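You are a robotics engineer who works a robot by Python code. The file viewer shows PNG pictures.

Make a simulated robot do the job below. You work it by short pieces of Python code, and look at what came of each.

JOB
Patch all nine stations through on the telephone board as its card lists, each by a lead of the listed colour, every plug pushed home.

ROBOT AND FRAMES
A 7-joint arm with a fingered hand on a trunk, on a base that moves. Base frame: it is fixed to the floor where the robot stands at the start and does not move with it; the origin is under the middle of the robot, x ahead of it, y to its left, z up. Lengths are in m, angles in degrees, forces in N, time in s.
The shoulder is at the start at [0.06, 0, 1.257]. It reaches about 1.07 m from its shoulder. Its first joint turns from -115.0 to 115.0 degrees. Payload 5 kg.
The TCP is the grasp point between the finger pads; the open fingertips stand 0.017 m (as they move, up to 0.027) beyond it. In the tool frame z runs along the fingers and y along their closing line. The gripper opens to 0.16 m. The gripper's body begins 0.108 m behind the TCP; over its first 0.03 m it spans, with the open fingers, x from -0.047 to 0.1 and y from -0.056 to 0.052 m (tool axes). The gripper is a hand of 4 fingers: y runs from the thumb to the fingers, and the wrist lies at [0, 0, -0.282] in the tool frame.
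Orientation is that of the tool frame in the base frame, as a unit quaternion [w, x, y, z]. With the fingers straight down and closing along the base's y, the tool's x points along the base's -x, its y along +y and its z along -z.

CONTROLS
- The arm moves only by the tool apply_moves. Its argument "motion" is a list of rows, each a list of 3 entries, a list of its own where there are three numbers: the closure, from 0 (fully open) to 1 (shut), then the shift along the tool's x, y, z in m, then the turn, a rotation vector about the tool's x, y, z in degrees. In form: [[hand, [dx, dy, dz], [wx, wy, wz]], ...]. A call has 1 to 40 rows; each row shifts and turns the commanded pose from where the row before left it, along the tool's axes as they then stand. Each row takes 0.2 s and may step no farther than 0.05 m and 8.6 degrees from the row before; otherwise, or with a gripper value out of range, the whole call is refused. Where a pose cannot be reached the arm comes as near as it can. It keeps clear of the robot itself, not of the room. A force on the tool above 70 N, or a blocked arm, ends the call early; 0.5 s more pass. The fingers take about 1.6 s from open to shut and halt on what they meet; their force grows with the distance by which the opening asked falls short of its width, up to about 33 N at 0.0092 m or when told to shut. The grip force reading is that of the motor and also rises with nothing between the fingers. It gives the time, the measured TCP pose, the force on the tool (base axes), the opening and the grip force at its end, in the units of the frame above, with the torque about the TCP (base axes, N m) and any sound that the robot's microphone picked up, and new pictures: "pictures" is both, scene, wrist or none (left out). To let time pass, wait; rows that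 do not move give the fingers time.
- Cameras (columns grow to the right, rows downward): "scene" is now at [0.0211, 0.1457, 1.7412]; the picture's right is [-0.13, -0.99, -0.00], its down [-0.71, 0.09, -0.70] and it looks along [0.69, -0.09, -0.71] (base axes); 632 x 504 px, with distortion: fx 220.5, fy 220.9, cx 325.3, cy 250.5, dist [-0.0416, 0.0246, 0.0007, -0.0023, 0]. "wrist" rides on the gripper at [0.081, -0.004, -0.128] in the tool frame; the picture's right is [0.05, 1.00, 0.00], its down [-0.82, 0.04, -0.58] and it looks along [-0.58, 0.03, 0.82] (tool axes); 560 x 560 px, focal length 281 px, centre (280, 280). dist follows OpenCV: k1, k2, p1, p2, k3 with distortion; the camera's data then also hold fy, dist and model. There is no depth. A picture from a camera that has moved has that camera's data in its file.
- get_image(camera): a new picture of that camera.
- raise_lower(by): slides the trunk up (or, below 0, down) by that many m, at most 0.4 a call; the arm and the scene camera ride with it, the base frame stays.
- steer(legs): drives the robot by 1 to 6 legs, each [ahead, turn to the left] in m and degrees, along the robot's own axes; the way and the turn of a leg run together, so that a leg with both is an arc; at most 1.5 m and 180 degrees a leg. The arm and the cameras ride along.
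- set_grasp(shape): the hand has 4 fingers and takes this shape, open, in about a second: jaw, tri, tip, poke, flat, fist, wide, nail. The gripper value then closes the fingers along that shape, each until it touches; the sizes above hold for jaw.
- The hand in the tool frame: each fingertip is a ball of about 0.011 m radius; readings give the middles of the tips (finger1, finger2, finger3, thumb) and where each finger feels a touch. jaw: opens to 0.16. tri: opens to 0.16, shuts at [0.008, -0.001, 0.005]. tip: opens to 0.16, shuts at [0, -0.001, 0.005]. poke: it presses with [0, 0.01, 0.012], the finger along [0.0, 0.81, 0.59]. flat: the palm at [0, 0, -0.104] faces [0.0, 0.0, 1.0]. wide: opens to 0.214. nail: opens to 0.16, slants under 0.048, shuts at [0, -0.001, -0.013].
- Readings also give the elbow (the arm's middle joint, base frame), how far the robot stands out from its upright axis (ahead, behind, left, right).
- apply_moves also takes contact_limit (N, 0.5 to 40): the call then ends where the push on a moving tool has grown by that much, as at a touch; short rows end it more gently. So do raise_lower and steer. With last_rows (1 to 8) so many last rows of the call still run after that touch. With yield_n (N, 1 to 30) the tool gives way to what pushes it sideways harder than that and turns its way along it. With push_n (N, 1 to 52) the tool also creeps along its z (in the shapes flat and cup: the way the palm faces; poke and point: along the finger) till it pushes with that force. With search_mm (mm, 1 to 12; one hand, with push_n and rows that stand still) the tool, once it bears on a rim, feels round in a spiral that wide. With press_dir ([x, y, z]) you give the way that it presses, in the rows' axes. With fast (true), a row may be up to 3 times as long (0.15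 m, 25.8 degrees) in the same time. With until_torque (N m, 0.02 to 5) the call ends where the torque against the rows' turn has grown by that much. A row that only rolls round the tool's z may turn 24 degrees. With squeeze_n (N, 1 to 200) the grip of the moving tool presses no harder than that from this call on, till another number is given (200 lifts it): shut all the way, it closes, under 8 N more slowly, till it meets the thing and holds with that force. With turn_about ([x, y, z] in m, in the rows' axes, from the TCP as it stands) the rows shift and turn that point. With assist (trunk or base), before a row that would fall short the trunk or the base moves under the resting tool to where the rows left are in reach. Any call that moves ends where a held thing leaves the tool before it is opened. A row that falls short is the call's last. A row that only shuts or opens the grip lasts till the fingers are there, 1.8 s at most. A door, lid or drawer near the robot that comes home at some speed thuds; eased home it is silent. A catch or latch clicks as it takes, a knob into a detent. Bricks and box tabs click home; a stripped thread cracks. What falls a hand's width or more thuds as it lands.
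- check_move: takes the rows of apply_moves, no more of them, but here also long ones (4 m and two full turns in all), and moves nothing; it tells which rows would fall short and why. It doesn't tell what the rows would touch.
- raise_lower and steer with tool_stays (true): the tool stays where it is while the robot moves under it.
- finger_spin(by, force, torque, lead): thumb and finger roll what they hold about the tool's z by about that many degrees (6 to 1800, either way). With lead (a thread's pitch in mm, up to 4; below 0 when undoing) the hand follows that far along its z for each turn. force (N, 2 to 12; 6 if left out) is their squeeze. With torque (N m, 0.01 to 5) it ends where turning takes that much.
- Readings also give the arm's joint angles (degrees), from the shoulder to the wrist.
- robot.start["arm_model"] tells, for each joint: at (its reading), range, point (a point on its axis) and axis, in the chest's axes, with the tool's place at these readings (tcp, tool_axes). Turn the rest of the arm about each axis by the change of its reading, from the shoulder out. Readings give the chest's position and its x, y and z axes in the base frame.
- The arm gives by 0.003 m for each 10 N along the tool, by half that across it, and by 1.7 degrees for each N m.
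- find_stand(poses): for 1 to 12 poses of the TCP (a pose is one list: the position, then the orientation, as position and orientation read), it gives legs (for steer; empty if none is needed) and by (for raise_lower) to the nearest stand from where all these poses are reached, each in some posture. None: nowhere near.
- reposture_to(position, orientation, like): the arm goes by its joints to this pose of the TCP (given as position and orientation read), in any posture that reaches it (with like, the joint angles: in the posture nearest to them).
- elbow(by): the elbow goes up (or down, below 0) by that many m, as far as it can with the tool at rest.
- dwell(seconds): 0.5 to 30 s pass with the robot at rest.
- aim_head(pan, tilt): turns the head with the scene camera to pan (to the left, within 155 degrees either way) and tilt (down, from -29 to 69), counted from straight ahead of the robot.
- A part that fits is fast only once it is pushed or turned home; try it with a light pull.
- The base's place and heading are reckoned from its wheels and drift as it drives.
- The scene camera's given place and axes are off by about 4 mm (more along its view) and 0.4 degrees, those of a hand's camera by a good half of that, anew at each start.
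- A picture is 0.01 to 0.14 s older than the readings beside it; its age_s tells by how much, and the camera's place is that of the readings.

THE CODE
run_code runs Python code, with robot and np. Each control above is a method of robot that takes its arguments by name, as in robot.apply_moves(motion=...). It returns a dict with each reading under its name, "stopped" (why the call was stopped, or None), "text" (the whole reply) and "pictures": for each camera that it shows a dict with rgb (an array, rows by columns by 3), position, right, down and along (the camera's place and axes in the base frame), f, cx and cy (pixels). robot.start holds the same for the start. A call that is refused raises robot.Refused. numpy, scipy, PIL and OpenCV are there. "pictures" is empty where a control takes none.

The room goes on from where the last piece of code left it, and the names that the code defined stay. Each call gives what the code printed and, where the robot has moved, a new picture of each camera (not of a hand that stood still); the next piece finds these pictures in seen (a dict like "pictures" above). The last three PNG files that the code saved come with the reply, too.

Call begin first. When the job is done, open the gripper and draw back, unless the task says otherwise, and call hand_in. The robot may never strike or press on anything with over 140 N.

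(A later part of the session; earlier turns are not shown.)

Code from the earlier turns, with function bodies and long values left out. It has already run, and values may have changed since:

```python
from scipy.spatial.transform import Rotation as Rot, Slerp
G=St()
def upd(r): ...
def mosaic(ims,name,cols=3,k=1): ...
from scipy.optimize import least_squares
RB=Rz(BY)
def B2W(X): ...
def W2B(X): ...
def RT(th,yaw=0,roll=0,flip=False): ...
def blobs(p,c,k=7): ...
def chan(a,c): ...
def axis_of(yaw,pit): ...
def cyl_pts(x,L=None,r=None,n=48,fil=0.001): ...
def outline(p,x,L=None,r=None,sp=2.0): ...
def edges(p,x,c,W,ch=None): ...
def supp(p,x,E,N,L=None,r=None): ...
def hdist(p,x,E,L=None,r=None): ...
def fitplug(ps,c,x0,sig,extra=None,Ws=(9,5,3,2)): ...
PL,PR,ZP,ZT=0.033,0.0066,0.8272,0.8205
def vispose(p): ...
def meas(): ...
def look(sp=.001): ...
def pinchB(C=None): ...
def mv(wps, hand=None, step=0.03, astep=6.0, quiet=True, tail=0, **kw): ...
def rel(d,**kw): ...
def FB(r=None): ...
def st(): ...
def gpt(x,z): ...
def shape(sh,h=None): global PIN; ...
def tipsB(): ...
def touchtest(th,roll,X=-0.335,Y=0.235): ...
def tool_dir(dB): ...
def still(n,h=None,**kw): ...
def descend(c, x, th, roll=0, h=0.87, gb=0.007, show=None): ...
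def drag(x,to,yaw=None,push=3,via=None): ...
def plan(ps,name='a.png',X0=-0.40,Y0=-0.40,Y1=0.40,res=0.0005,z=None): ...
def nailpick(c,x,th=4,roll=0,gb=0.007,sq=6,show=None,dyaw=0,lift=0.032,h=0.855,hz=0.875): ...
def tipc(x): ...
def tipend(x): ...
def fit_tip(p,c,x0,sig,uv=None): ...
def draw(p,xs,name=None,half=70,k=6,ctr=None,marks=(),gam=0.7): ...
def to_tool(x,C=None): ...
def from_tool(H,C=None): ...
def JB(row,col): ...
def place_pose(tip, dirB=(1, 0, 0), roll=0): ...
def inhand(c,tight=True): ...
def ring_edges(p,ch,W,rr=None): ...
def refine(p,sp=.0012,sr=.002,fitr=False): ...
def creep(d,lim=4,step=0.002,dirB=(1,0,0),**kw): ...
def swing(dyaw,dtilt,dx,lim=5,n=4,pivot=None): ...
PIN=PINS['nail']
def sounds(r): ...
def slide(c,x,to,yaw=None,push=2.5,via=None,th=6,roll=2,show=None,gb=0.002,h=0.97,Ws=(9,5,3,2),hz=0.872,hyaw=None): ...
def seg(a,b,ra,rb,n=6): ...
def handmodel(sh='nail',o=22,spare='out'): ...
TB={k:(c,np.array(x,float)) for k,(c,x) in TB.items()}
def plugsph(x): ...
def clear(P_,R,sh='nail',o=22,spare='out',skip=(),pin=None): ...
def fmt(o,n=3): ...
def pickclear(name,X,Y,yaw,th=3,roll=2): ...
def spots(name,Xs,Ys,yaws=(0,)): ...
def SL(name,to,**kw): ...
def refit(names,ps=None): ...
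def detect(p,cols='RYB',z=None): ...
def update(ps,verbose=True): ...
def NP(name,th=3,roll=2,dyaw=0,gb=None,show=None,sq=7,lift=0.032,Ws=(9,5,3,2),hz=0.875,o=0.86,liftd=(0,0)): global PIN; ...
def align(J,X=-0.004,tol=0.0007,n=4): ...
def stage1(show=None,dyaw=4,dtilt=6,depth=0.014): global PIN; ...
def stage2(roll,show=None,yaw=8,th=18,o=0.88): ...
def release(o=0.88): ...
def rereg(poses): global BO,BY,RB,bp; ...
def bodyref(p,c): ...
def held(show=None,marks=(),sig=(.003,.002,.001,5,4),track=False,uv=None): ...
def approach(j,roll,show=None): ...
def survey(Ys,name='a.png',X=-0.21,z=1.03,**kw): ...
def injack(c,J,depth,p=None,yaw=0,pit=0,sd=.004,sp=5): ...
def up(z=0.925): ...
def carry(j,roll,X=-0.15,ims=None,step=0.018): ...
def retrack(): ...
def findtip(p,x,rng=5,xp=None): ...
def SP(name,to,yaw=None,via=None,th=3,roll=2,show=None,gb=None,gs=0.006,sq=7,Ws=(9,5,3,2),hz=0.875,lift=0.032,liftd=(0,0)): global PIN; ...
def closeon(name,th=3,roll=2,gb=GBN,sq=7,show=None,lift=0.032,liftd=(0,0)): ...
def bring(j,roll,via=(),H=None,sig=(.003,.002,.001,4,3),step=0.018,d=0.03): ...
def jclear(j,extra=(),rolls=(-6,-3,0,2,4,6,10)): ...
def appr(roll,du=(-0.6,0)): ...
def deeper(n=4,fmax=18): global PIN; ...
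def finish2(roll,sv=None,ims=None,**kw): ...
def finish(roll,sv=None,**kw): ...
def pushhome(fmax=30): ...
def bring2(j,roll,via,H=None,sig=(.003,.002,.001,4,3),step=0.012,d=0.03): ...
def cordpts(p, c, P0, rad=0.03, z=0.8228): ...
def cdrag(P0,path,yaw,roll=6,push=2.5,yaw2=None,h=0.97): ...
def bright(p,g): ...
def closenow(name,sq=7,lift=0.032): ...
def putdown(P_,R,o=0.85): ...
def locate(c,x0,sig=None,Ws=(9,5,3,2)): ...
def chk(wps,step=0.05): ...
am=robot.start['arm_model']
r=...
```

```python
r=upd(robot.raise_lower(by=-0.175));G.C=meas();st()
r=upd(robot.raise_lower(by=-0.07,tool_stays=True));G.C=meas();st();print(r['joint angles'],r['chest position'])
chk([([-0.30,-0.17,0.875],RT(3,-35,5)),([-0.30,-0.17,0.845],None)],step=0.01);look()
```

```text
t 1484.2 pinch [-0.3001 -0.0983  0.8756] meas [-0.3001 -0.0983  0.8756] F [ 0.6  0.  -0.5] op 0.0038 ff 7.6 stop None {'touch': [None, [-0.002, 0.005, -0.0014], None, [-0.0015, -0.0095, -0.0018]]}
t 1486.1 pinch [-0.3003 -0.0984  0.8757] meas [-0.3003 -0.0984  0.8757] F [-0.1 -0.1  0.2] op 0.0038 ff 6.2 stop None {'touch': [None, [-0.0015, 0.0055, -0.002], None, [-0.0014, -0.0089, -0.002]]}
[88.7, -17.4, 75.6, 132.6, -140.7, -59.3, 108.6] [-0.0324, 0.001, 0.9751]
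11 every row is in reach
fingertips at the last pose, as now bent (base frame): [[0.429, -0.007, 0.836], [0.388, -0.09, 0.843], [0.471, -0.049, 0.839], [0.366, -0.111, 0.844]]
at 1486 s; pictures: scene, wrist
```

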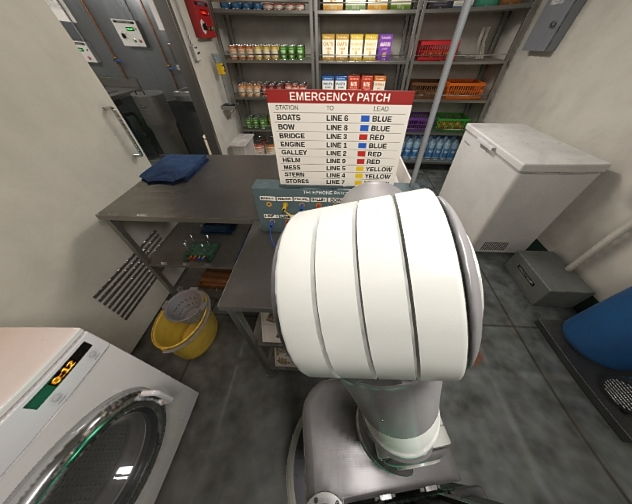

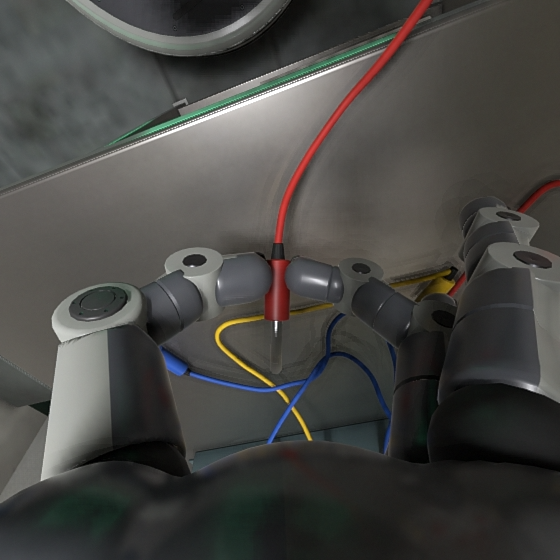

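```python
chk([([-0.305,-0.215,0.872],RT(3,-52,7)),([-0.305,-0.215,0.835],None)],step=0.01)
r=mv([([-0.305,-0.215,0.872],RT(3,-52,7))],step=0.012,astep=3,tail=1);st();print(G.r['joint angles'])
if abs(pinchB()[1]+0.215)<0.02:
    P0=pinchB();r=mv([(np.r_[P0[:2],0.83],None)],step=0.003,contact_limit=2.5)
    still(1,h=0.86);still(2);G.C=meas();st();G.held=None
look()
```

```text
16 every row is in reach
fingertips at the last pose, as now bent (base frame): [[0.442, -0.068, 0.829], [0.377, -0.135, 0.834], [0.469, -0.121, 0.832], [0.351, -0.149, 0.833]]
t 1488.8 pinch [-0.305 -0.215  0.872] meas [-0.3052 -0.2144  0.871 ] F [ 0.6 -0.5 -0.4] op 0.0038 ff 6.7 stop None {'touch': [None, [-0.0022, 0.0041, -0.0021], None, [-0.0025, -0.0098, -0.0022]]}
[94.3, -11.1, 63.8, 134.6, -145.9, -53.3, 122.3]
t 1492.2 pinch [-0.3044 -0.2142  0.839 ] meas [-0.3044 -0.2142  0.839 ] F [-0.5 -0.2 -0.1] op 0.0046 ff 7.6 stop stopped in row 13: the force on the tool changed by as much as was asked; the commanded pose now lies on the row's line, as far along as the tool got {'touch': [None, [-0.0011, 0.0032, -0.0022], None, [-0.0008, -0.009, -0.0016]]}
t 1494.0 pinch [-0.3044 -0.2142  0.8391] meas [-0.3044 -0.2142  0.8391] F [-0.4 -0.4  0.2] op 0.0218 ff 0.0 stop None {}
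at 1494 s; pictures: scene, wrist
```

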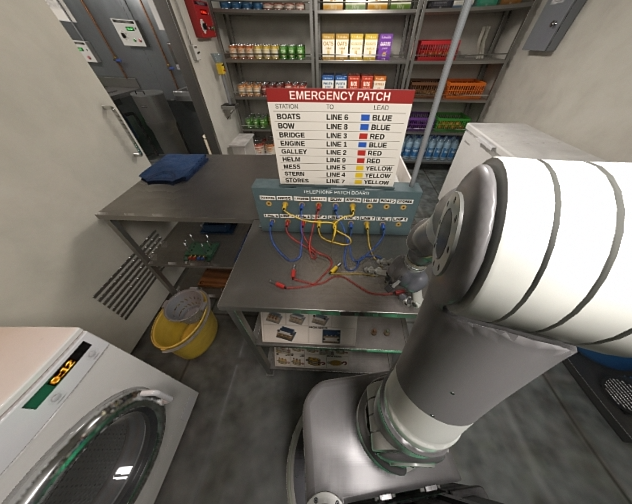

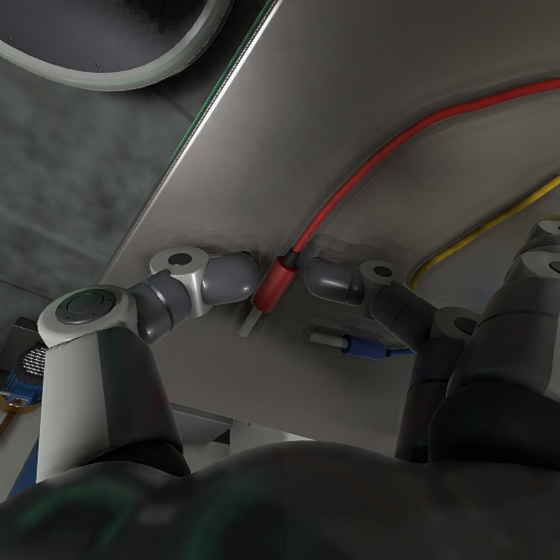

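```python
r=upd(robot.raise_lower(by=0.241));G.C=meas();st();print(r['joint angles'],r['chest position'])
def FK(q):
    T=np.eye(4);pts=[]
    for k in range(7):
        ax=np.array(am['axis'][k]);pt=np.array(am['point'][k]);Rk=Rot.from_rotvec(ax/np.linalg.norm(ax)*np.radians(q[k]-am['at'][k])).as_matrix()
        pts.append((T@np.r_[pt,1])[:3]);M=np.eye(4);M[:3,:3]=Rk;M[:3,3]=pt-Rk@pt;T=T@M
    C=np.array(G.r['chest position']);A=np.array(G.r['chest axes']).T
    return C+A@(T@np.r_[am['tcp'],1])[:3],A@T[:3,:3]@np.array(am['tool_axes']).T,[C+A@p for p in pts]
q0=np.array(r['joint angles']);print(FK(q0)[0],r['position'])
def IK(p,R,like):
    f=lambda q:np.r_[(FK(q)[0]-p)*1000,Rot.from_matrix(FK(q)[1]@R.T).as_rotvec()*300,(q-like)*0.02]
    return least_squares(f,np.array(like,float)).x
Rt=RT(0,-30,0);pt=B2W([-0.29,-0.2,1.08])
for like in ([-20,25,-45,125,-120,-55,85],[-10,20,-30,125,-135,-50,90]):
    q1=IK(pt,Rt,np.array(like));print(q1.round(1))
    for s in np.linspace(0,1,7):
        p,R,pts=FK(q0+(q1-q0)*s);print(W2B(p).round(3),(RB.T@R[:,2]).round(2),pts[3].round(2))
```

```text
t 1497.5 pinch [-0.3042 -0.2144  1.0808] meas [-0.3042 -0.2144  1.0808] F [-0.2  1.   0. ] op 0.0221 ff 0.1 stop None {}
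[99.1, -3.2, 72.1, 136.7, -157.2, -44.5, 128.3] [-0.0322, 0.0018, 1.2128]
[ 0.3677 -0.1399  1.0671] [0.3677, -0.1414, 1.0676]
[ -30.2    5.5  -52.3  128.8 -159.2  -56.   119. ]
[-0.305 -0.215  1.067] [ 0.13  0.03 -0.99] [0.07 0.01 1.6 ]
[-0.299 -0.208  1.075] [ 0.13  0.06 -0.99] [ 0.06 -0.    1.6 ]
[-0.296 -0.202  1.077] [ 0.11  0.08 -0.99] [ 0.06 -0.01  1.6 ]
[-0.295 -0.198  1.075] [ 0.08  0.09 -0.99] [ 0.07 -0.02  1.6 ]
[-0.294 -0.196  1.072] [ 0.05  0.08 -1.  ] [ 0.08 -0.02  1.6 ]
[-0.293 -0.197  1.073] [ 0.02  0.05 -1.  ] [ 0.09 -0.01  1.6 ]
[-0.29 -0.2   1.08] [-0.  0. -1.] [0.1  0.01 1.6 ]
[ -13.1    4.1  -34.4  128.8 -162.   -55.8  121.5]
[-0.305 -0.215  1.067] [ 0.13  0.03 -0.99] [0.07 0.01 1.6 ]
[-0.299 -0.209  1.075] [ 0.13  0.05 -0.99] [ 0.06 -0.    1.6 ]
[-0.296 -0.204  1.079] [ 0.11  0.06 -0.99] [ 0.06 -0.01  1.6 ]
[-0.294 -0.2    1.079] [ 0.09  0.07 -0.99] [ 0.07 -0.02  1.6 ]
[-0.293 -0.198  1.078] [ 0.06  0.06 -1.  ] [ 0.07 -0.02  1.6 ]
[-0.292 -0.198  1.077] [ 0.02  0.04 -1.  ] [ 0.08 -0.01  1.6 ]
[-0.29 -0.2   1.08] [-0.  0. -1.] [ 0.09 -0.01  1.6 ]
at 1497 s; pictures: scene, wrist
```

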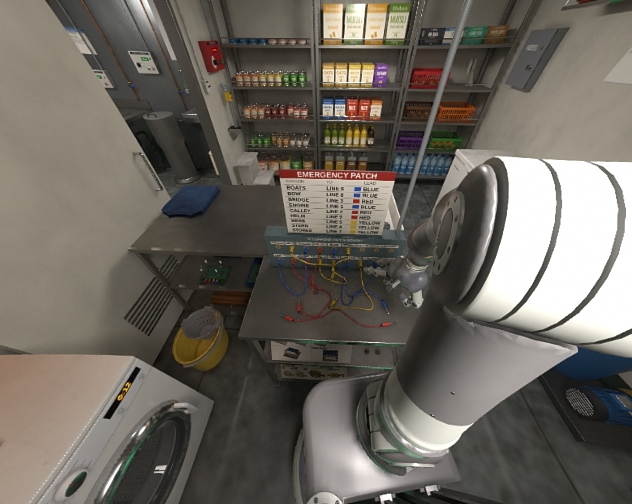

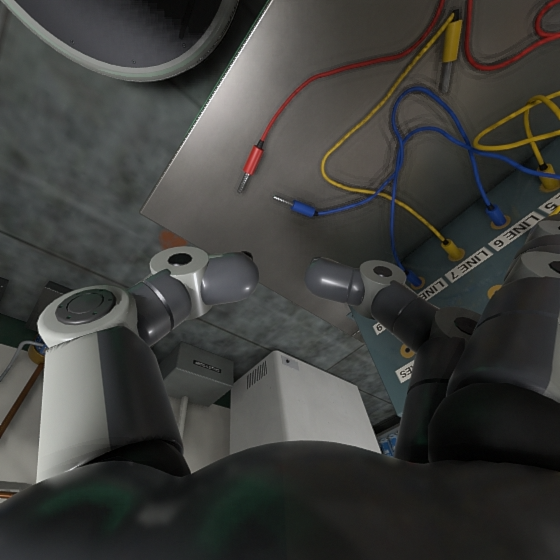

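```python
Rt=RT(-8,0,0);pt=B2W([-0.23,-0.22,1.05])-Rt@PIN
q1=IK(pt,Rt,np.array([-28,40,-62,110,-120,-75,70]));print(q1.round(1))
P=np.array([W2B(FK(q0+(q1-q0)*s)[0]) for s in np.linspace(0,1,11)]);print(P.round(3))
if P[:,0].max()<-0.17 and P[:,2].min()>0.98:
    qq=Rot.from_matrix(Rt).as_quat();r=upd(robot.reposture_to(position=list(map(float,pt)),orientation=[float(qq[3]),*map(float,qq[:3])],like=list(map(float,q1))))
    G.C=meas();st();print(r['joint angles']);look()
    survey([-0.22,0.06]);update(G.sv);print(G.r['joint angles'])
```

```text
[ -31.7   37.8  -65.9  114.1 -123.8  -73.5   68.5]
[[-0.305 -0.215  1.067]
 [-0.294 -0.203  1.073]
 [-0.287 -0.193  1.07 ]
 [-0.283 -0.185  1.058]
 [-0.282 -0.18   1.04 ]
 [-0.283 -0.18   1.02 ]
 [-0.284 -0.184  1.002]
 [-0.282 -0.194  0.99 ]
 [-0.274 -0.206  0.99 ]
 [-0.257 -0.216  1.005]
 [-0.232 -0.219  1.037]]
t 1504.8 pinch [-0.229  -0.214   1.0503] meas [-0.229  -0.214   1.0503] F [ 0.3 -0.6  0.6] op 0.0221 ff 0.0 stop None {}
[-32.0, 37.9, -66.2, 114.2, -123.5, -73.6, 68.4]
unmatched R [-0.291  0.183 66.157] 42
seen ['B2b', 'R3a', 'Y3a']
[-54.6, 42.2, -58.0, 105.5, -117.8, -76.8, 101.1]
at 1508 s; pictures: scene, wrist, a.png
```

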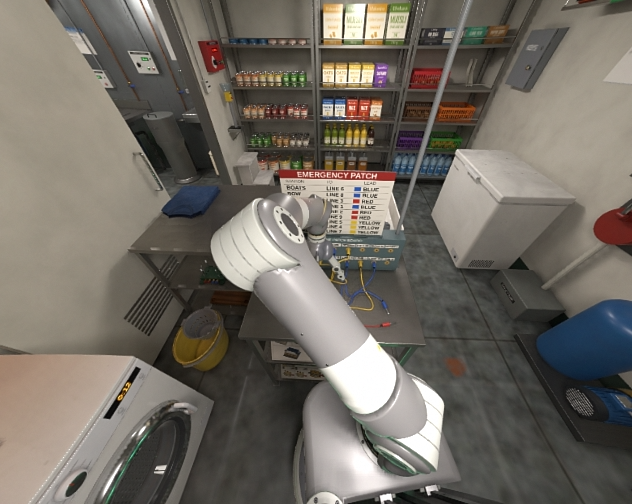

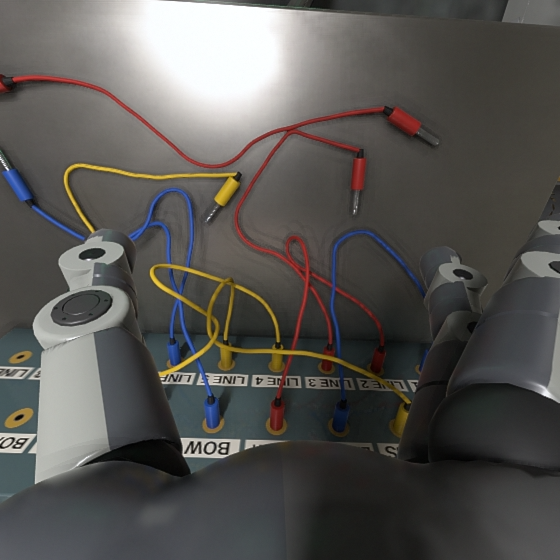

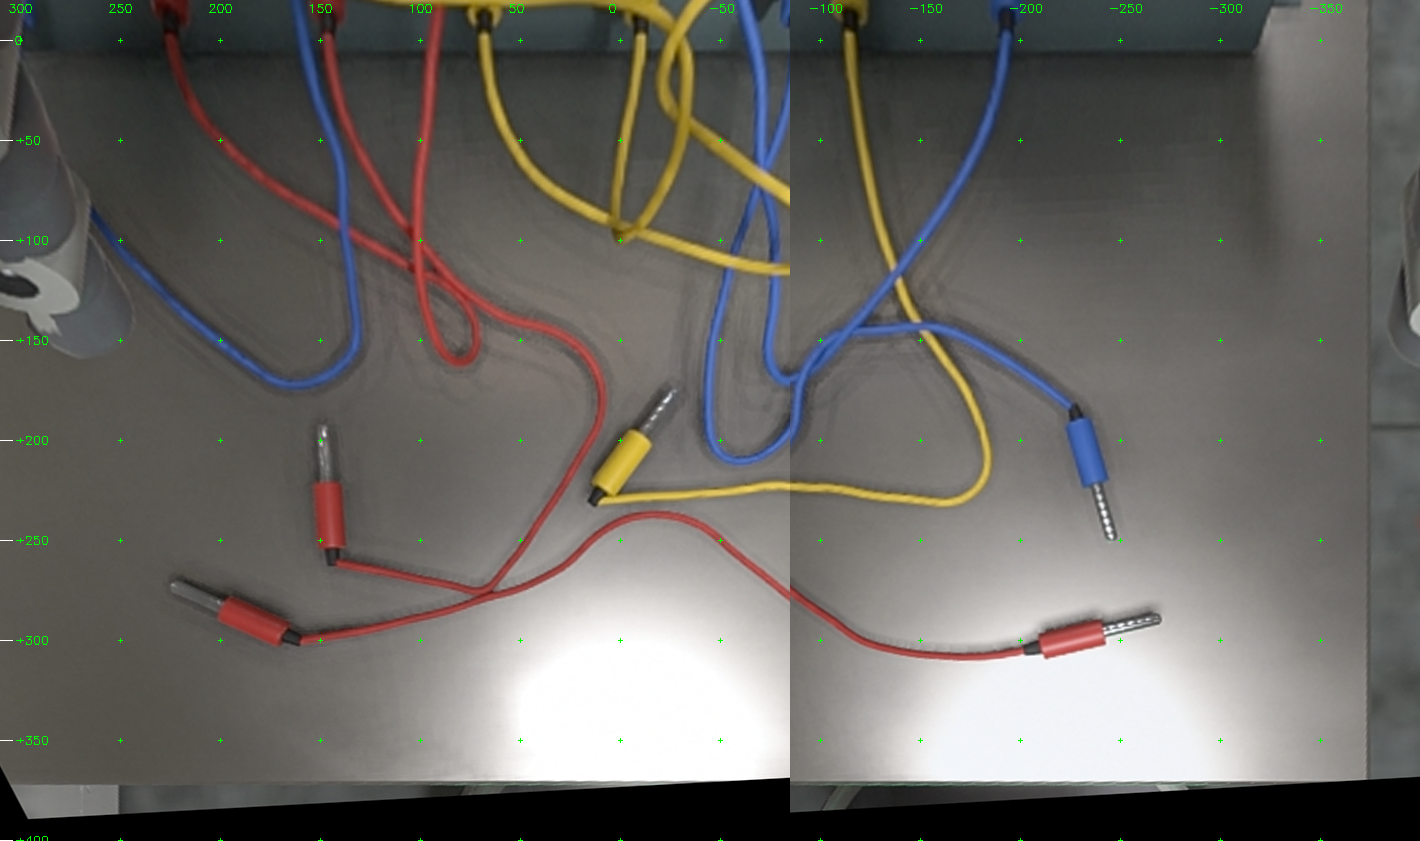

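```python
TB['R1a']=('R',np.array([-0.299,-0.226,ZP,-76,0]));TB['R1b']=('R',np.array([-0.291,0.183,ZP,66,0]))
print(TB['R3a'],fmt(pickclear('R3a',*TB['R3a'][1][[0,1,3]])))
mv([([-0.245,0.145,0.93],RT(3,2,2))],hand=0.7,step=0.03,tail=1);look()
ims=[];ok=NP('R3a',show=ims,gb=0.0095);print(ok,G.r['joint angles'])
if ok: held(ims)
mosaic(ims,'b.png',cols=2)
```

```text
('R', array([-0.2371,  0.1455,  0.8272,  4.1476, -0.0079])) [(13, 'f1', 'R1b'), (20, 'finger', 'R1b'), (26, 'f1', 'R1b')]
plug [-0.2389  0.1453  0.8272  3.7965  0.0012] 60 0.24 rings 0
t 1515.8 pinch [-0.2471  0.1448  0.8325] meas [-0.2471  0.1448  0.8325] F [-0.4 -1.1  2.1] op 0.0228 ff 0.0 stop stopped in row 10: the force on the tool changed by as much as was asked; the commanded pose now lies on the row's line, as far along as the tool got {'touch': [None, None, None, [0.0011, -0.0234, -0.0014]]}
t 1516.9 pinch [-0.2465  0.1451  0.8318] meas [-0.2465  0.1451  0.8318] F [ 0.4 -0.3  2.8] op 0.0231 ff 0.1 stop None {'touch': [None, None, None, [0.0014, -0.0239, -0.0019]]}
t 1518.8 pinch [-0.2479  0.1466  0.8327] meas [-0.2479  0.1466  0.8327] F [-0.2  2.1  4.7] op 0.0076 ff 7.4 stop None {'touch': [[0.0307, 0.111, 0.0024], [-0.0002, 0.0052, -0.0092], [-0.0296, 0.109, 0.007], [-0.0006, -0.0075, -0.0097]]}
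t 1520.1 pinch [-0.2479  0.1466  0.8647] meas [-0.248   0.1447  0.8629] F [-0.3 -0.6  0.4] op 0.0075 ff 7.5 stop None {'touch': [None, [-0.0002, 0.0052, -0.0096], None, [0.0002, -0.008, -0.01]]}
True [-60.2, 53.0, -44.2, 114.8, -102.6, -43.2, 78.6]
tip offset px -0.5 -1.5
in hand [-0.2392  0.1435  0.8592  5.3931 -1.182 ] n 50 0.21 q 1.69 rings 1 H [-0.0095 -0.0034 -0.0079] [-0.997  0.021  0.076] op 0.0075
at 1520 s; pictures: scene, wrist, b.png
```

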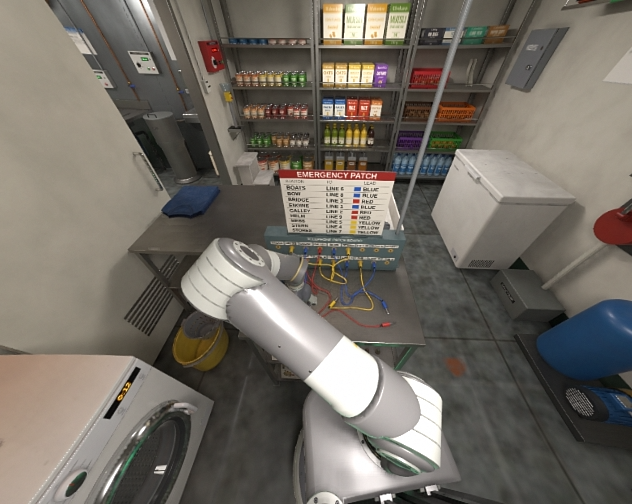

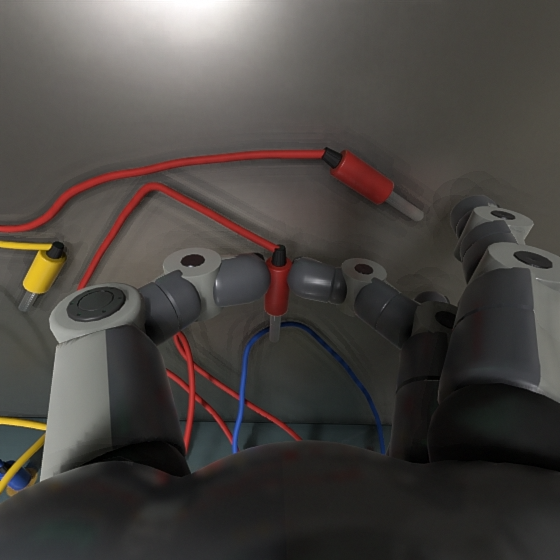

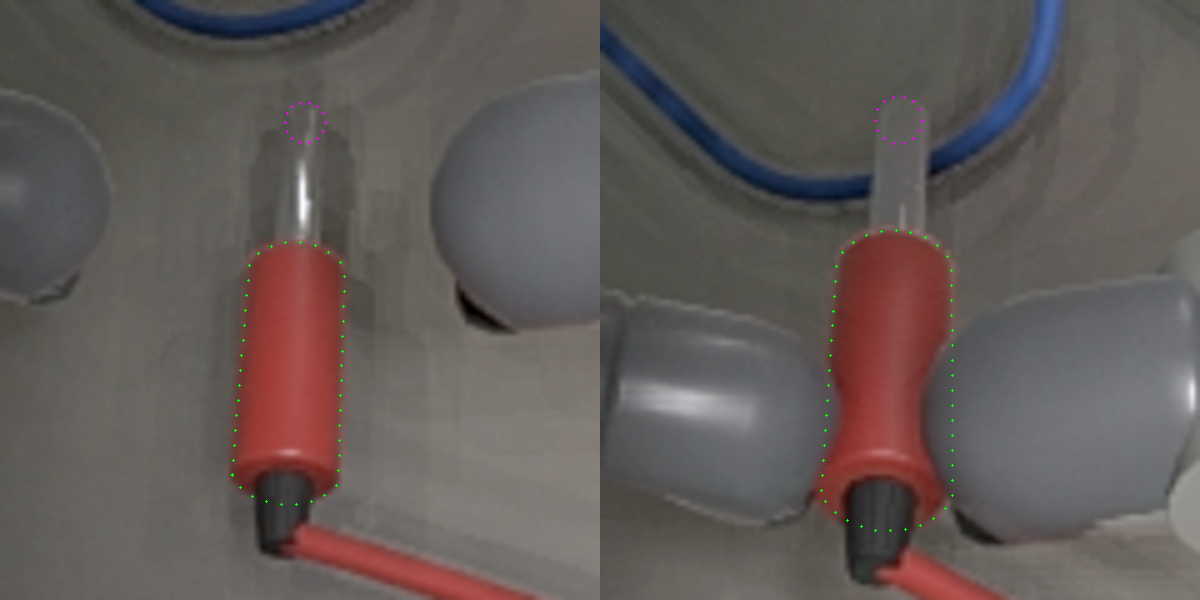

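```python
bring2((1,1),-6,[([-0.24,0.15,0.92],None),([-0.20,0.22,0.975],'R'),([-0.13,0.264,0.975],'R')],H=([-0.009,-0.0033,-0.0086],[-0.997,0.012,0.075]),step=0.014);print(G.r['joint angles'])
```

```text
t 1525.2 pinch [-0.0853  0.2667  0.9678] meas [-0.0821  0.2659  0.9654] F [ 0.1  0.  -0.2] op 0.0074 ff 7.1 stop None {'touch': [None, [0.0002, 0.0048, -0.0101], None, [0.0, -0.0078, -0.01]]}
tip offset px -1.0 -1.25
in hand [-0.0736  0.2632  0.9622  0.2394 -0.9349] n 48 0.31 q 1.62 rings 6 H [-0.0094 -0.0035 -0.0083] [-0.996  0.02   0.089] op 0.0074
[-51.6, 66.4, -51.2, 64.4, -114.9, -79.4, 129.0]
at 1525 s; pictures: scene, wrist, b.png
```

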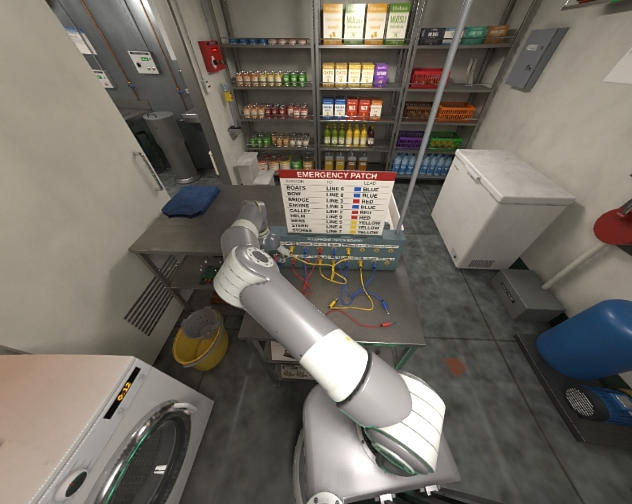

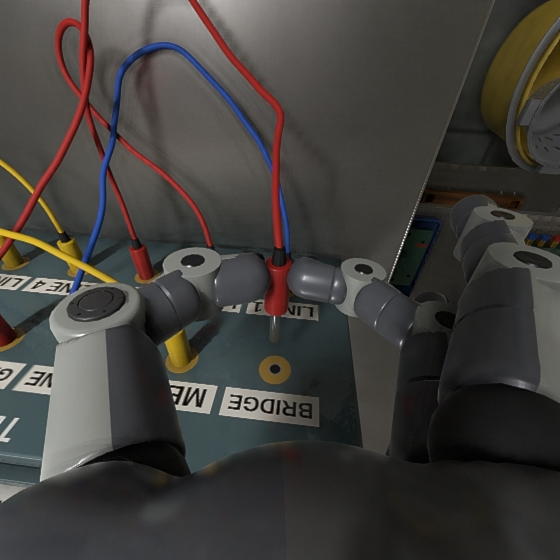

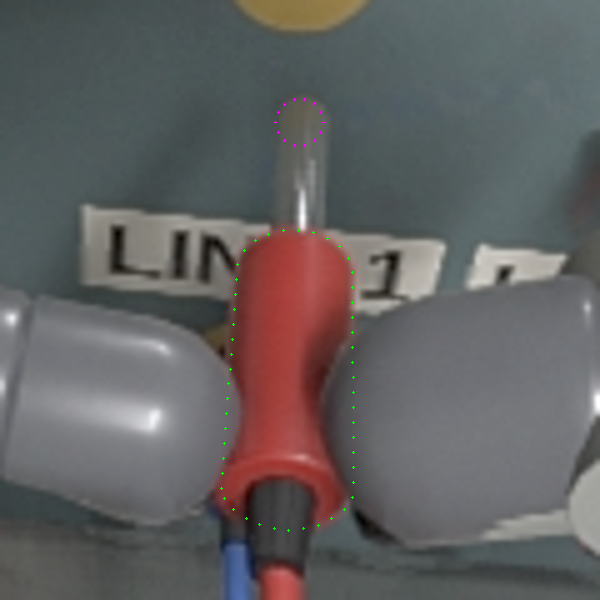

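```python
appr(-6,du=(-0.5,0.4))
```

```text
in hand [-0.0736  0.2633  0.9621 -0.296  -0.2613] n 47 0.29 q 0.0 rings 6 H [-0.0093 -0.0034 -0.0082] [-0.997  0.01   0.078] op 0.0074
body shift px [-0.1 -0.1  0.1  0.2] n 47
tip [-0.0067  0.266   0.9652] J [0.     0.2644 0.9646] rings 5 76
[[0.0297, 0.0947, 0.005], [0.0, 0.0134, -0.0122], [-0.0298, 0.0953, 0.0056], [0.0002, -0.0179, -0.0143]] [-48.7, 68.5, -50.8, 58.3, -114.8, -82.1, 131.0] [ 0.2 -0.2 -0.1]
at 1527 s; pictures: scene, wrist, b.png
```

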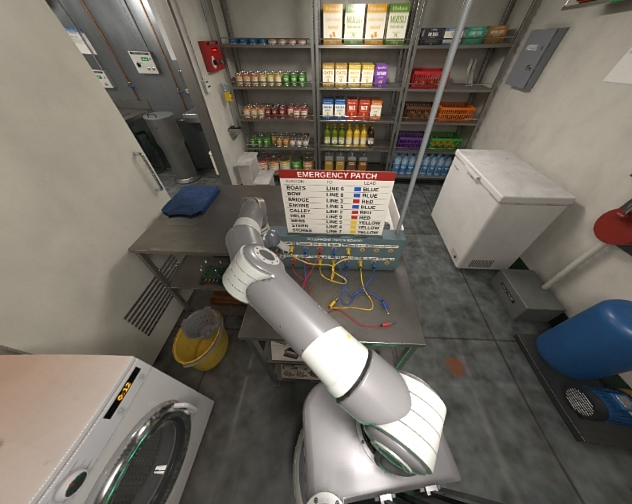

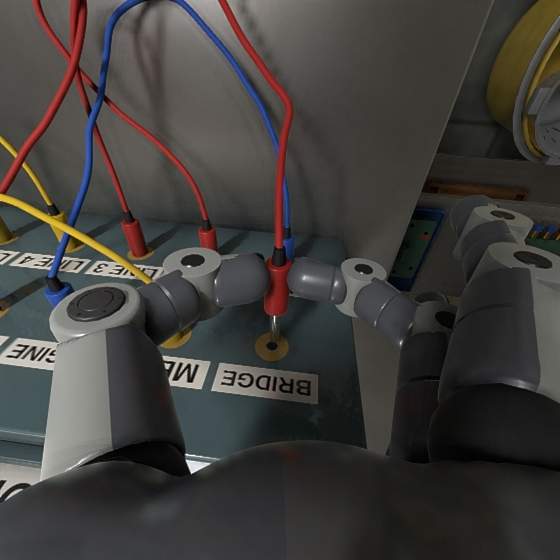

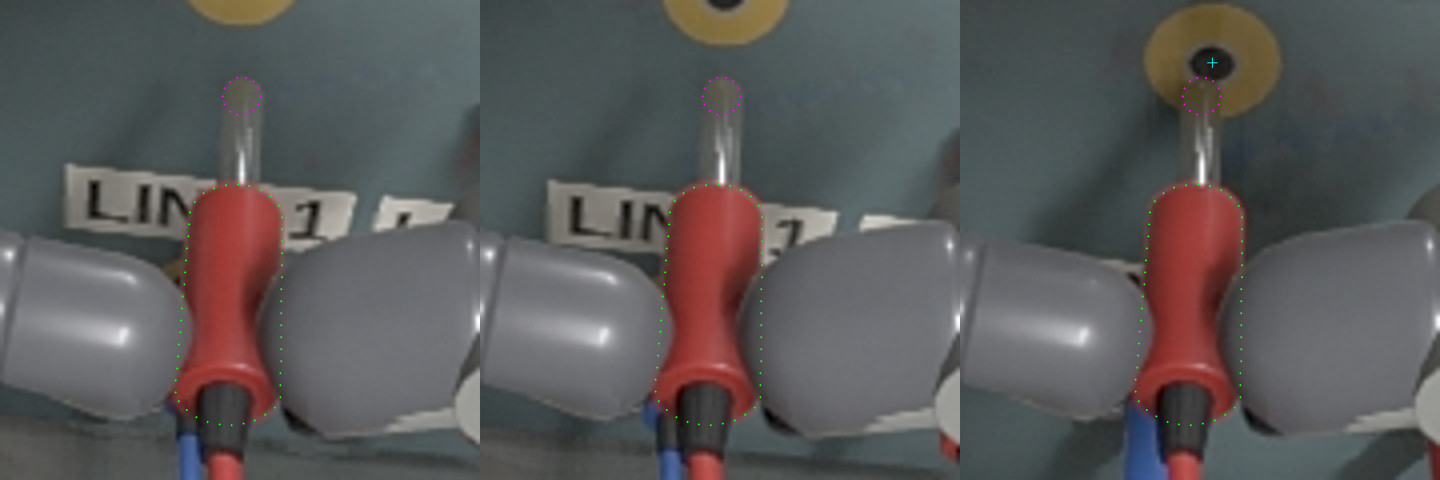

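```python
finish(-6,[0.1,-0.2])
```

```text
aligned [-3.2 -0.1  0.2] [0.2 0.3] rings 5 1
fed [ 6.  -0.5 -0.8] F [-0.1 -0.1 -0.2] [None, [0.0002, 0.0049, -0.009], None, [0.0005, -0.0077, -0.0096]]
t 1532.5 pinch [-0.0393  0.2647  0.9636] meas [-0.0439  0.2662  0.964 ] F [-10.5  -2.5   0.4] op 0.0051 ff 15.0 stop None {'touch': [None, [0.0, 0.0051, -0.0094], None, [-0.0017, -0.0089, -0.0087]]}
in jack: depth 9.5 yaw -0.5 pitch 0.1 n 43 0.25 pinch [-0.0444  0.2657  0.964 ]
in jack: depth 10.2 yaw -0.4 pitch 0.0 n 60 0.25 pinch [-0.0458  0.2674  0.968 ]
at boot [ 1.4 -0.6 -0.9] rings 6 F [ 0.2 -0.2  0.5] None
t 1538.2 pinch [-0.0583  0.2639  0.9641] meas [-0.059   0.2643  0.9643] F [-0.8 -0.4  0.1] op 0.0001 ff 21.9 stop None {'touch': [None, [-0.0006, 0.0019, -0.0145], None, [-0.0056, -0.0059, -0.013]]}
push -56.7:-4 -53.3:-4 -51.4:-8 -52.8:-10 -49.7:-13 -46.0:-9 -45.1:-10 -41.8:-10*snap -39.1:-12 -39.0:-14 -38.9:-18 F [-18.3  -3.7  -0.7] op 0.0001 [None, [0.0004, 0.0029, -0.0144], None, [-0.0063, -0.0073, -0.0131]]
HOME (1, 1) ('R3a', 'R')
seen ['B2b', 'R1b', 'Y3a']
at 1554 s; pictures: scene, wrist, b.png, a.png
```

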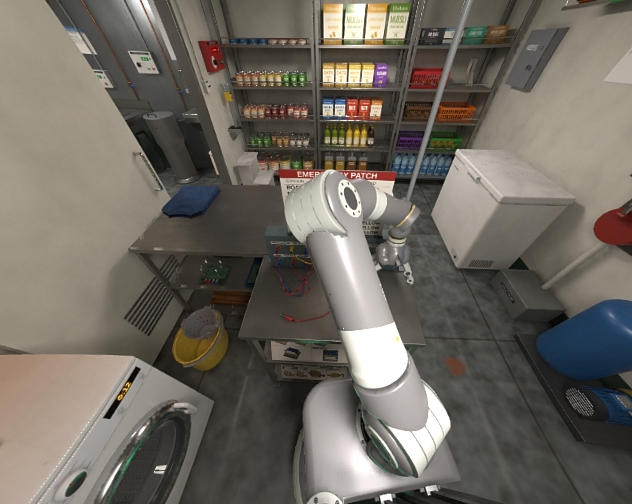

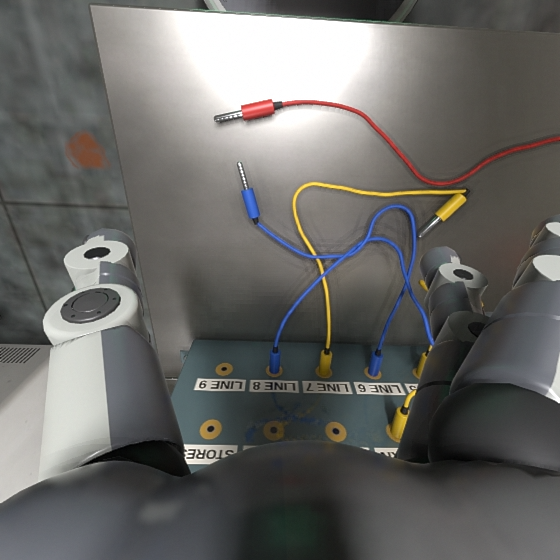

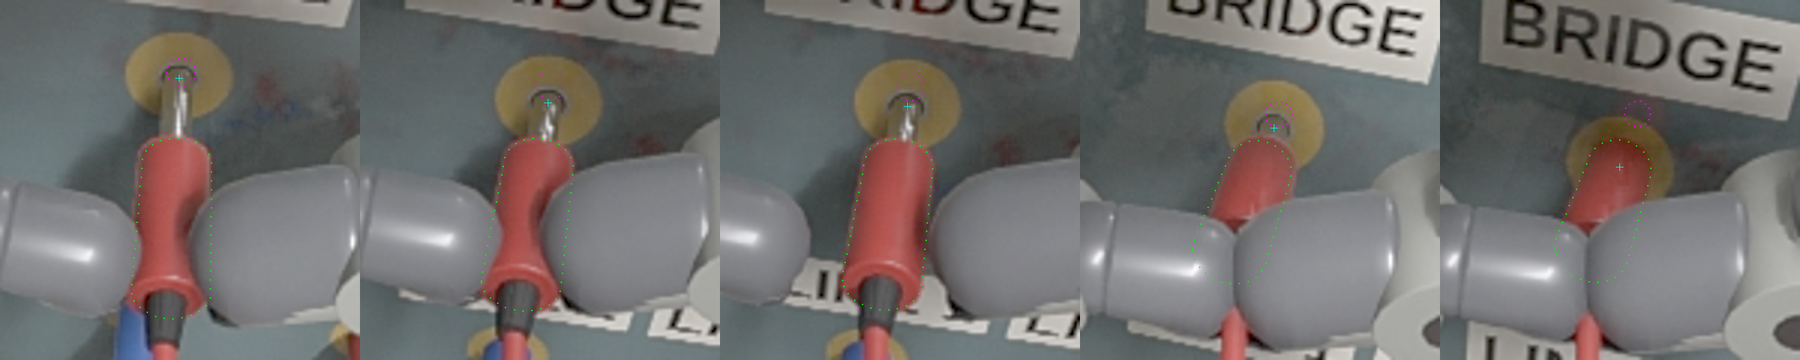

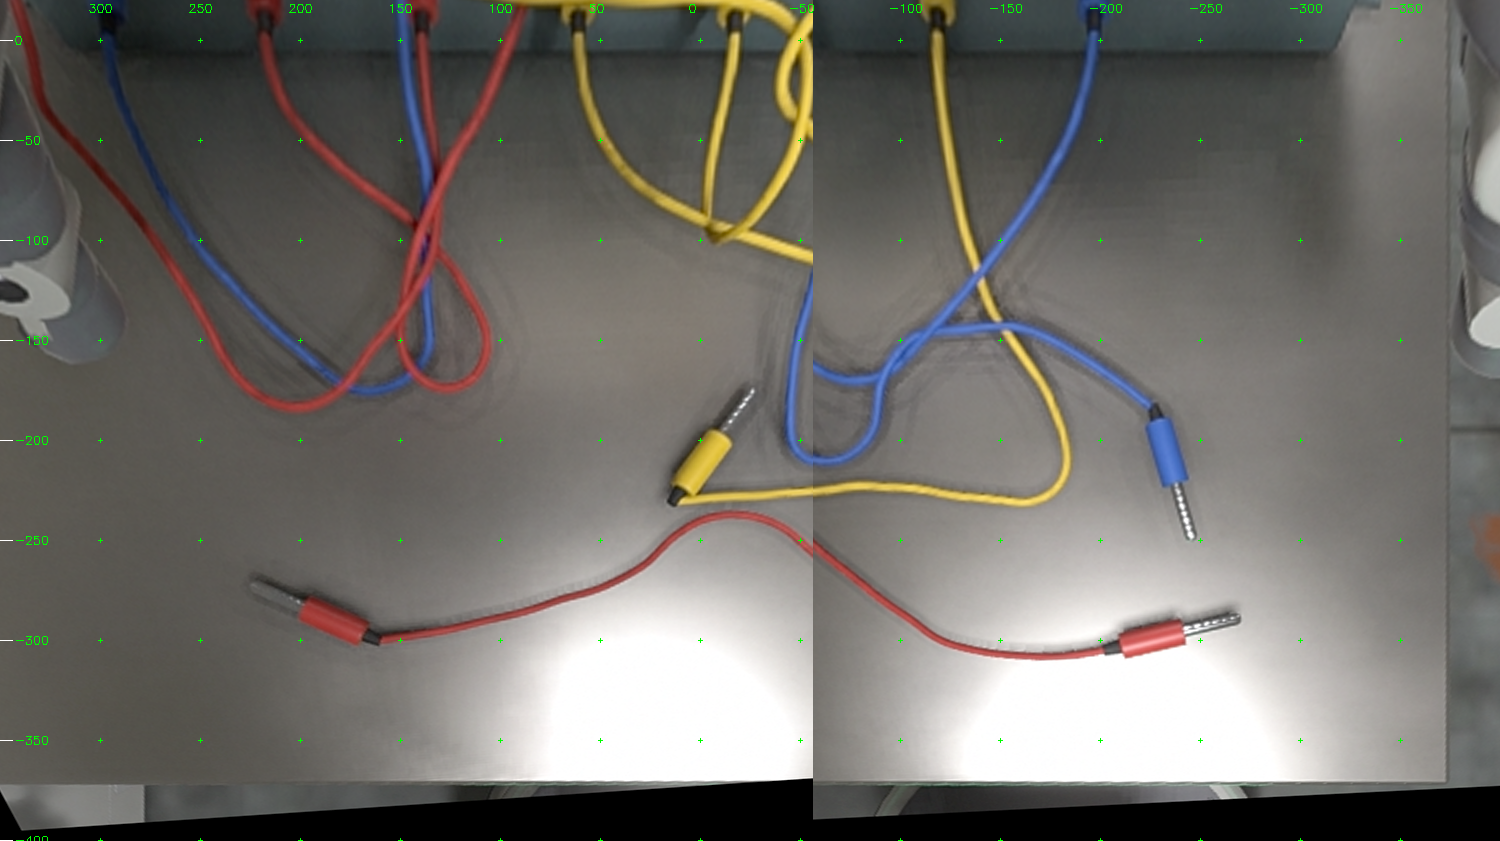

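```python
print(TB);spots('R1a',[-0.30,-0.315,-0.33],[-0.18,-0.20,-0.226,-0.25,-0.28,-0.31,-0.33],yaws=(-76,-88))
```

```text
{'R1b': ('R', array([-0.2902,  0.1837,  0.8272, 66.2107,  0.0009])), 'Y3a': ('Y', array([ -0.2132,   0.001 ,   0.8272, -36.4992,   0.0061])), 'B2b': ('B', array([  -0.2065,   -0.2333,    0.8272, -163.8622,    0.0002])), 'R1a': ('R', array([ -0.299 ,  -0.226 ,   0.8272, -76.    ,   0.    ]))}
yaw -76  Y: -180 -200 -226 -250 -280 -310 -330
   X -300    40   22    5    5    4   -2   14
   X -315    43   25    3   -1    5   -5   10
   X -330    45   26    3   -3    9   -7    7
yaw -88  Y: -180 -200 -226 -250 -280 -310 -330
   X -300    20    4    6    3    0   20   37
   X -315    19    2    0    9   -6   18   36
   X -330    20    3   -2   10   -8   14   33
at 1554 s; pictures: none, as the robot has not moved
```

```python
mv([([-0.29,-0.215,0.93],RT(3,-76,3))],hand=0.7,step=0.03,tail=2);print(G.r['joint angles'])
x=locate('R',TB['R1a'][1]);print(x,G.fit['n']);ims=[draw(G.p,[x],half=60,k=5)]
if G.fit['n']>35:
    TB['R1a']=('R',x);ok=NP('R1a',show=ims,gb=0.0085,roll=2.5);print(ok,G.r['joint angles'])
    if ok: look();ims.append(draw(bright(G.p,1.5),[from_tool(G.H)],half=60,k=5,gam=1))
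mosaic(ims,'b.png',cols=3,k=0.8)
```

```text
OFF by [ 0.0043 -0.004   0.0015]
[-36.0, 46.3, -64.9, 135.9, -94.9, -48.0, 105.1]
[ -0.2949  -0.2275   0.8272 -76.289   -0.0007] 49
plug [ -0.2967  -0.2273   0.8272 -76.3605  -0.018 ] 57 0.04 rings 0
t 1562.4 pinch [-0.2972 -0.2176  0.8322] meas [-0.2972 -0.2176  0.8322] F [0.1 0.5 0.9] op 0.0224 ff 0.0 stop stopped in row 10: the force on the tool changed by as much as was asked; the commanded pose now lies on the row's line, as far along as the tool got {'touch': [None, None, None, [0.0017, -0.0234, -0.0019]]}
t 1563.3 pinch [-0.2973 -0.2175  0.8326] meas [-0.2973 -0.2175  0.8326] F [ 0.2 -0.1  2.6] op 0.0223 ff 0.1 stop None {'touch': [None, None, None, [0.0014, -0.0242, -0.0008]]}
t 1565.4 pinch [-0.2958 -0.2189  0.834 ] meas [-0.2958 -0.2189  0.834 ] F [2.2 0.9 6.9] op 0.008 ff 6.8 stop None {'touch': [[0.0311, 0.1088, 0.0054], [0.0002, 0.0051, -0.0106], None, [0.0008, -0.0085, -0.0105]]}
t 1567.0 pinch [-0.2958 -0.2189  0.866 ] meas [-0.2982 -0.2174  0.864 ] F [-0.2 -0.4 -0.2] op 0.008 ff 7.3 stop None {'touch': [None, [-0.0004, 0.0049, -0.0094], None, [0.0002, -0.0073, -0.0114]]}
True [-27.6, 52.1, -52.8, 136.0, -81.6, -42.6, 92.0]
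at 1567 s; pictures: scene, wrist, b.png
```

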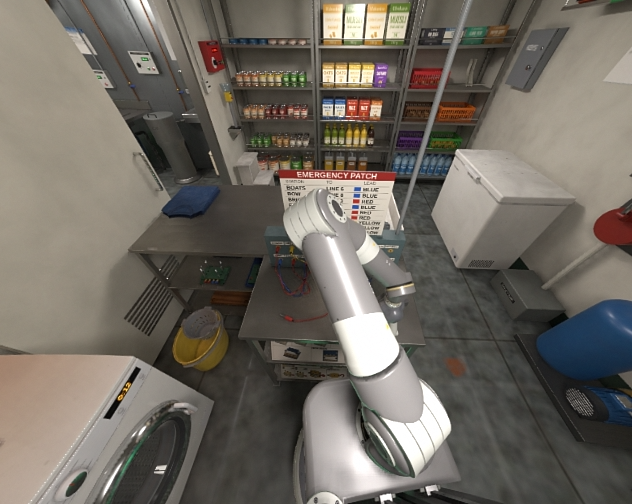

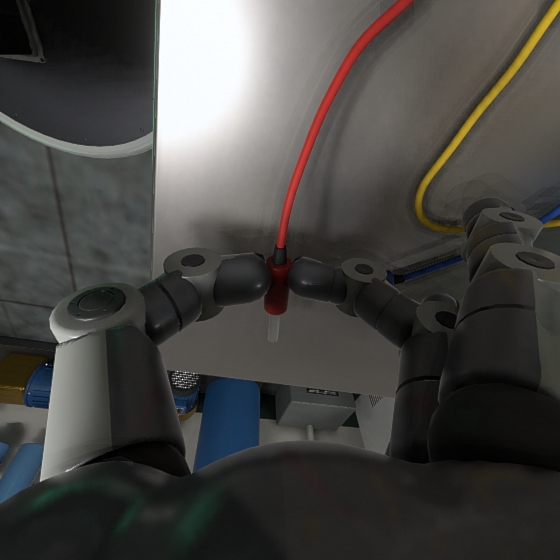

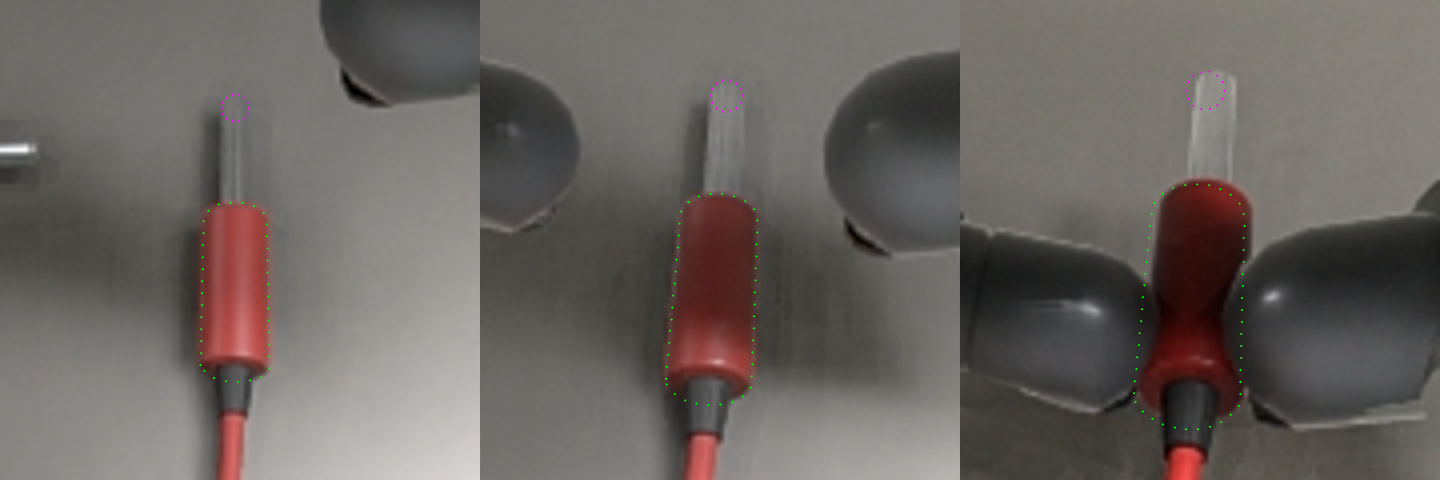

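```python
G.H=(np.array([-0.0085,-0.0036,-0.0087]),np.array([-0.998,-0.015,0.06])/np.linalg.norm([-0.998,-0.015,0.06]))
wp=[([-0.298,-0.26,0.878],RT(3,-85,4)),([-0.298,-0.425,0.878],None)]
chk(wp);mv(wp,step=0.008,astep=3,tail=2);st();look();print(G.r['joint angles'])
```

```text
6 every row is in reach
fingertips at the last pose, as now bent (base frame): [[0.439, -0.328, 0.867], [0.348, -0.349, 0.876], [0.433, -0.387, 0.869], [0.317, -0.347, 0.876]]
t 1573.3 pinch [-0.298 -0.425  0.878] meas [-0.2985 -0.4245  0.8756] F [ 0.5  0.4 -0.6] op 0.0076 ff 7.2 stop None {'touch': [None, [0.0003, 0.0046, -0.0098], None, [0.0001, -0.0079, -0.0107]]}
[0.8, 58.8, -57.5, 122.0, -84.0, -54.7, 87.4]
at 1574 s; pictures: scene, wrist
```

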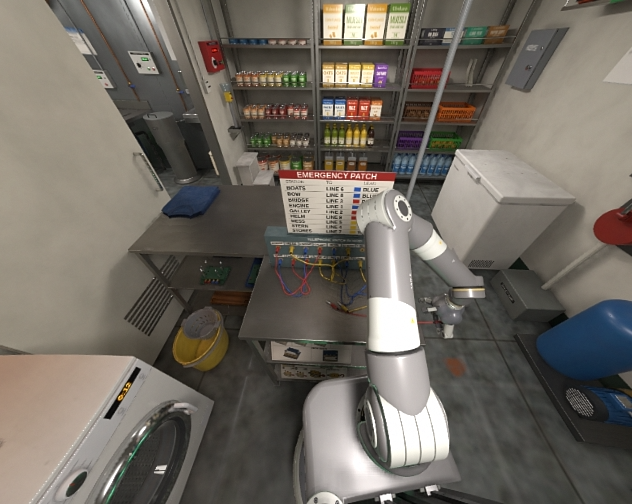

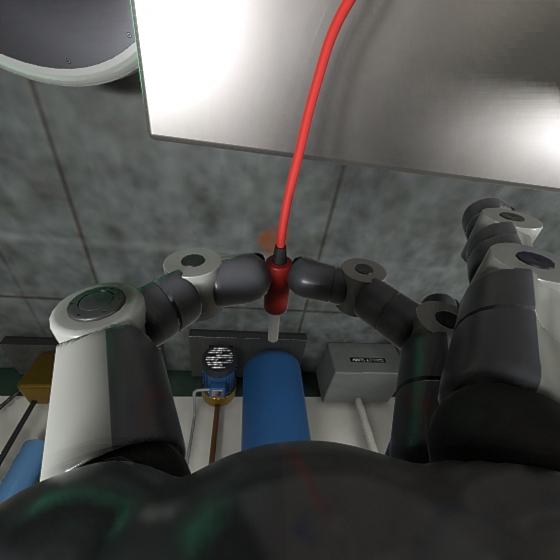

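```python
bring2((0,9),10,[([-0.285,-0.395,0.945],RT(3,-80,5)),([-0.19,-0.36,0.955],RT(3,-52,8)),([-0.13,-0.305,0.945],RT(3,-20,10)),([-0.10,-0.266,0.91],'R')],step=0.012);print(G.r['joint angles'])
```

```text
t 1581.0 pinch [-0.0848 -0.2631  0.8832] meas [-0.0898 -0.2607  0.8842] F [ 0.3 -0.3 -0.8] op 0.0076 ff 6.9 stop None {'touch': [None, [0.0007, 0.0046, -0.0096], None, [-0.0005, -0.0083, -0.0112]]}
tip offset px -1.25 -0.5
in hand [-0.0815 -0.2623  0.88    0.8792 -1.4696] n 48 0.21 q 1.41 rings 2 H [-0.0077 -0.0032 -0.0095] [-0.996 -0.003  0.091] op 0.0076
[-5.3, 61.2, -47.2, 94.3, -95.1, -67.8, 47.0]
at 1581 s; pictures: scene, wrist, b.png
```

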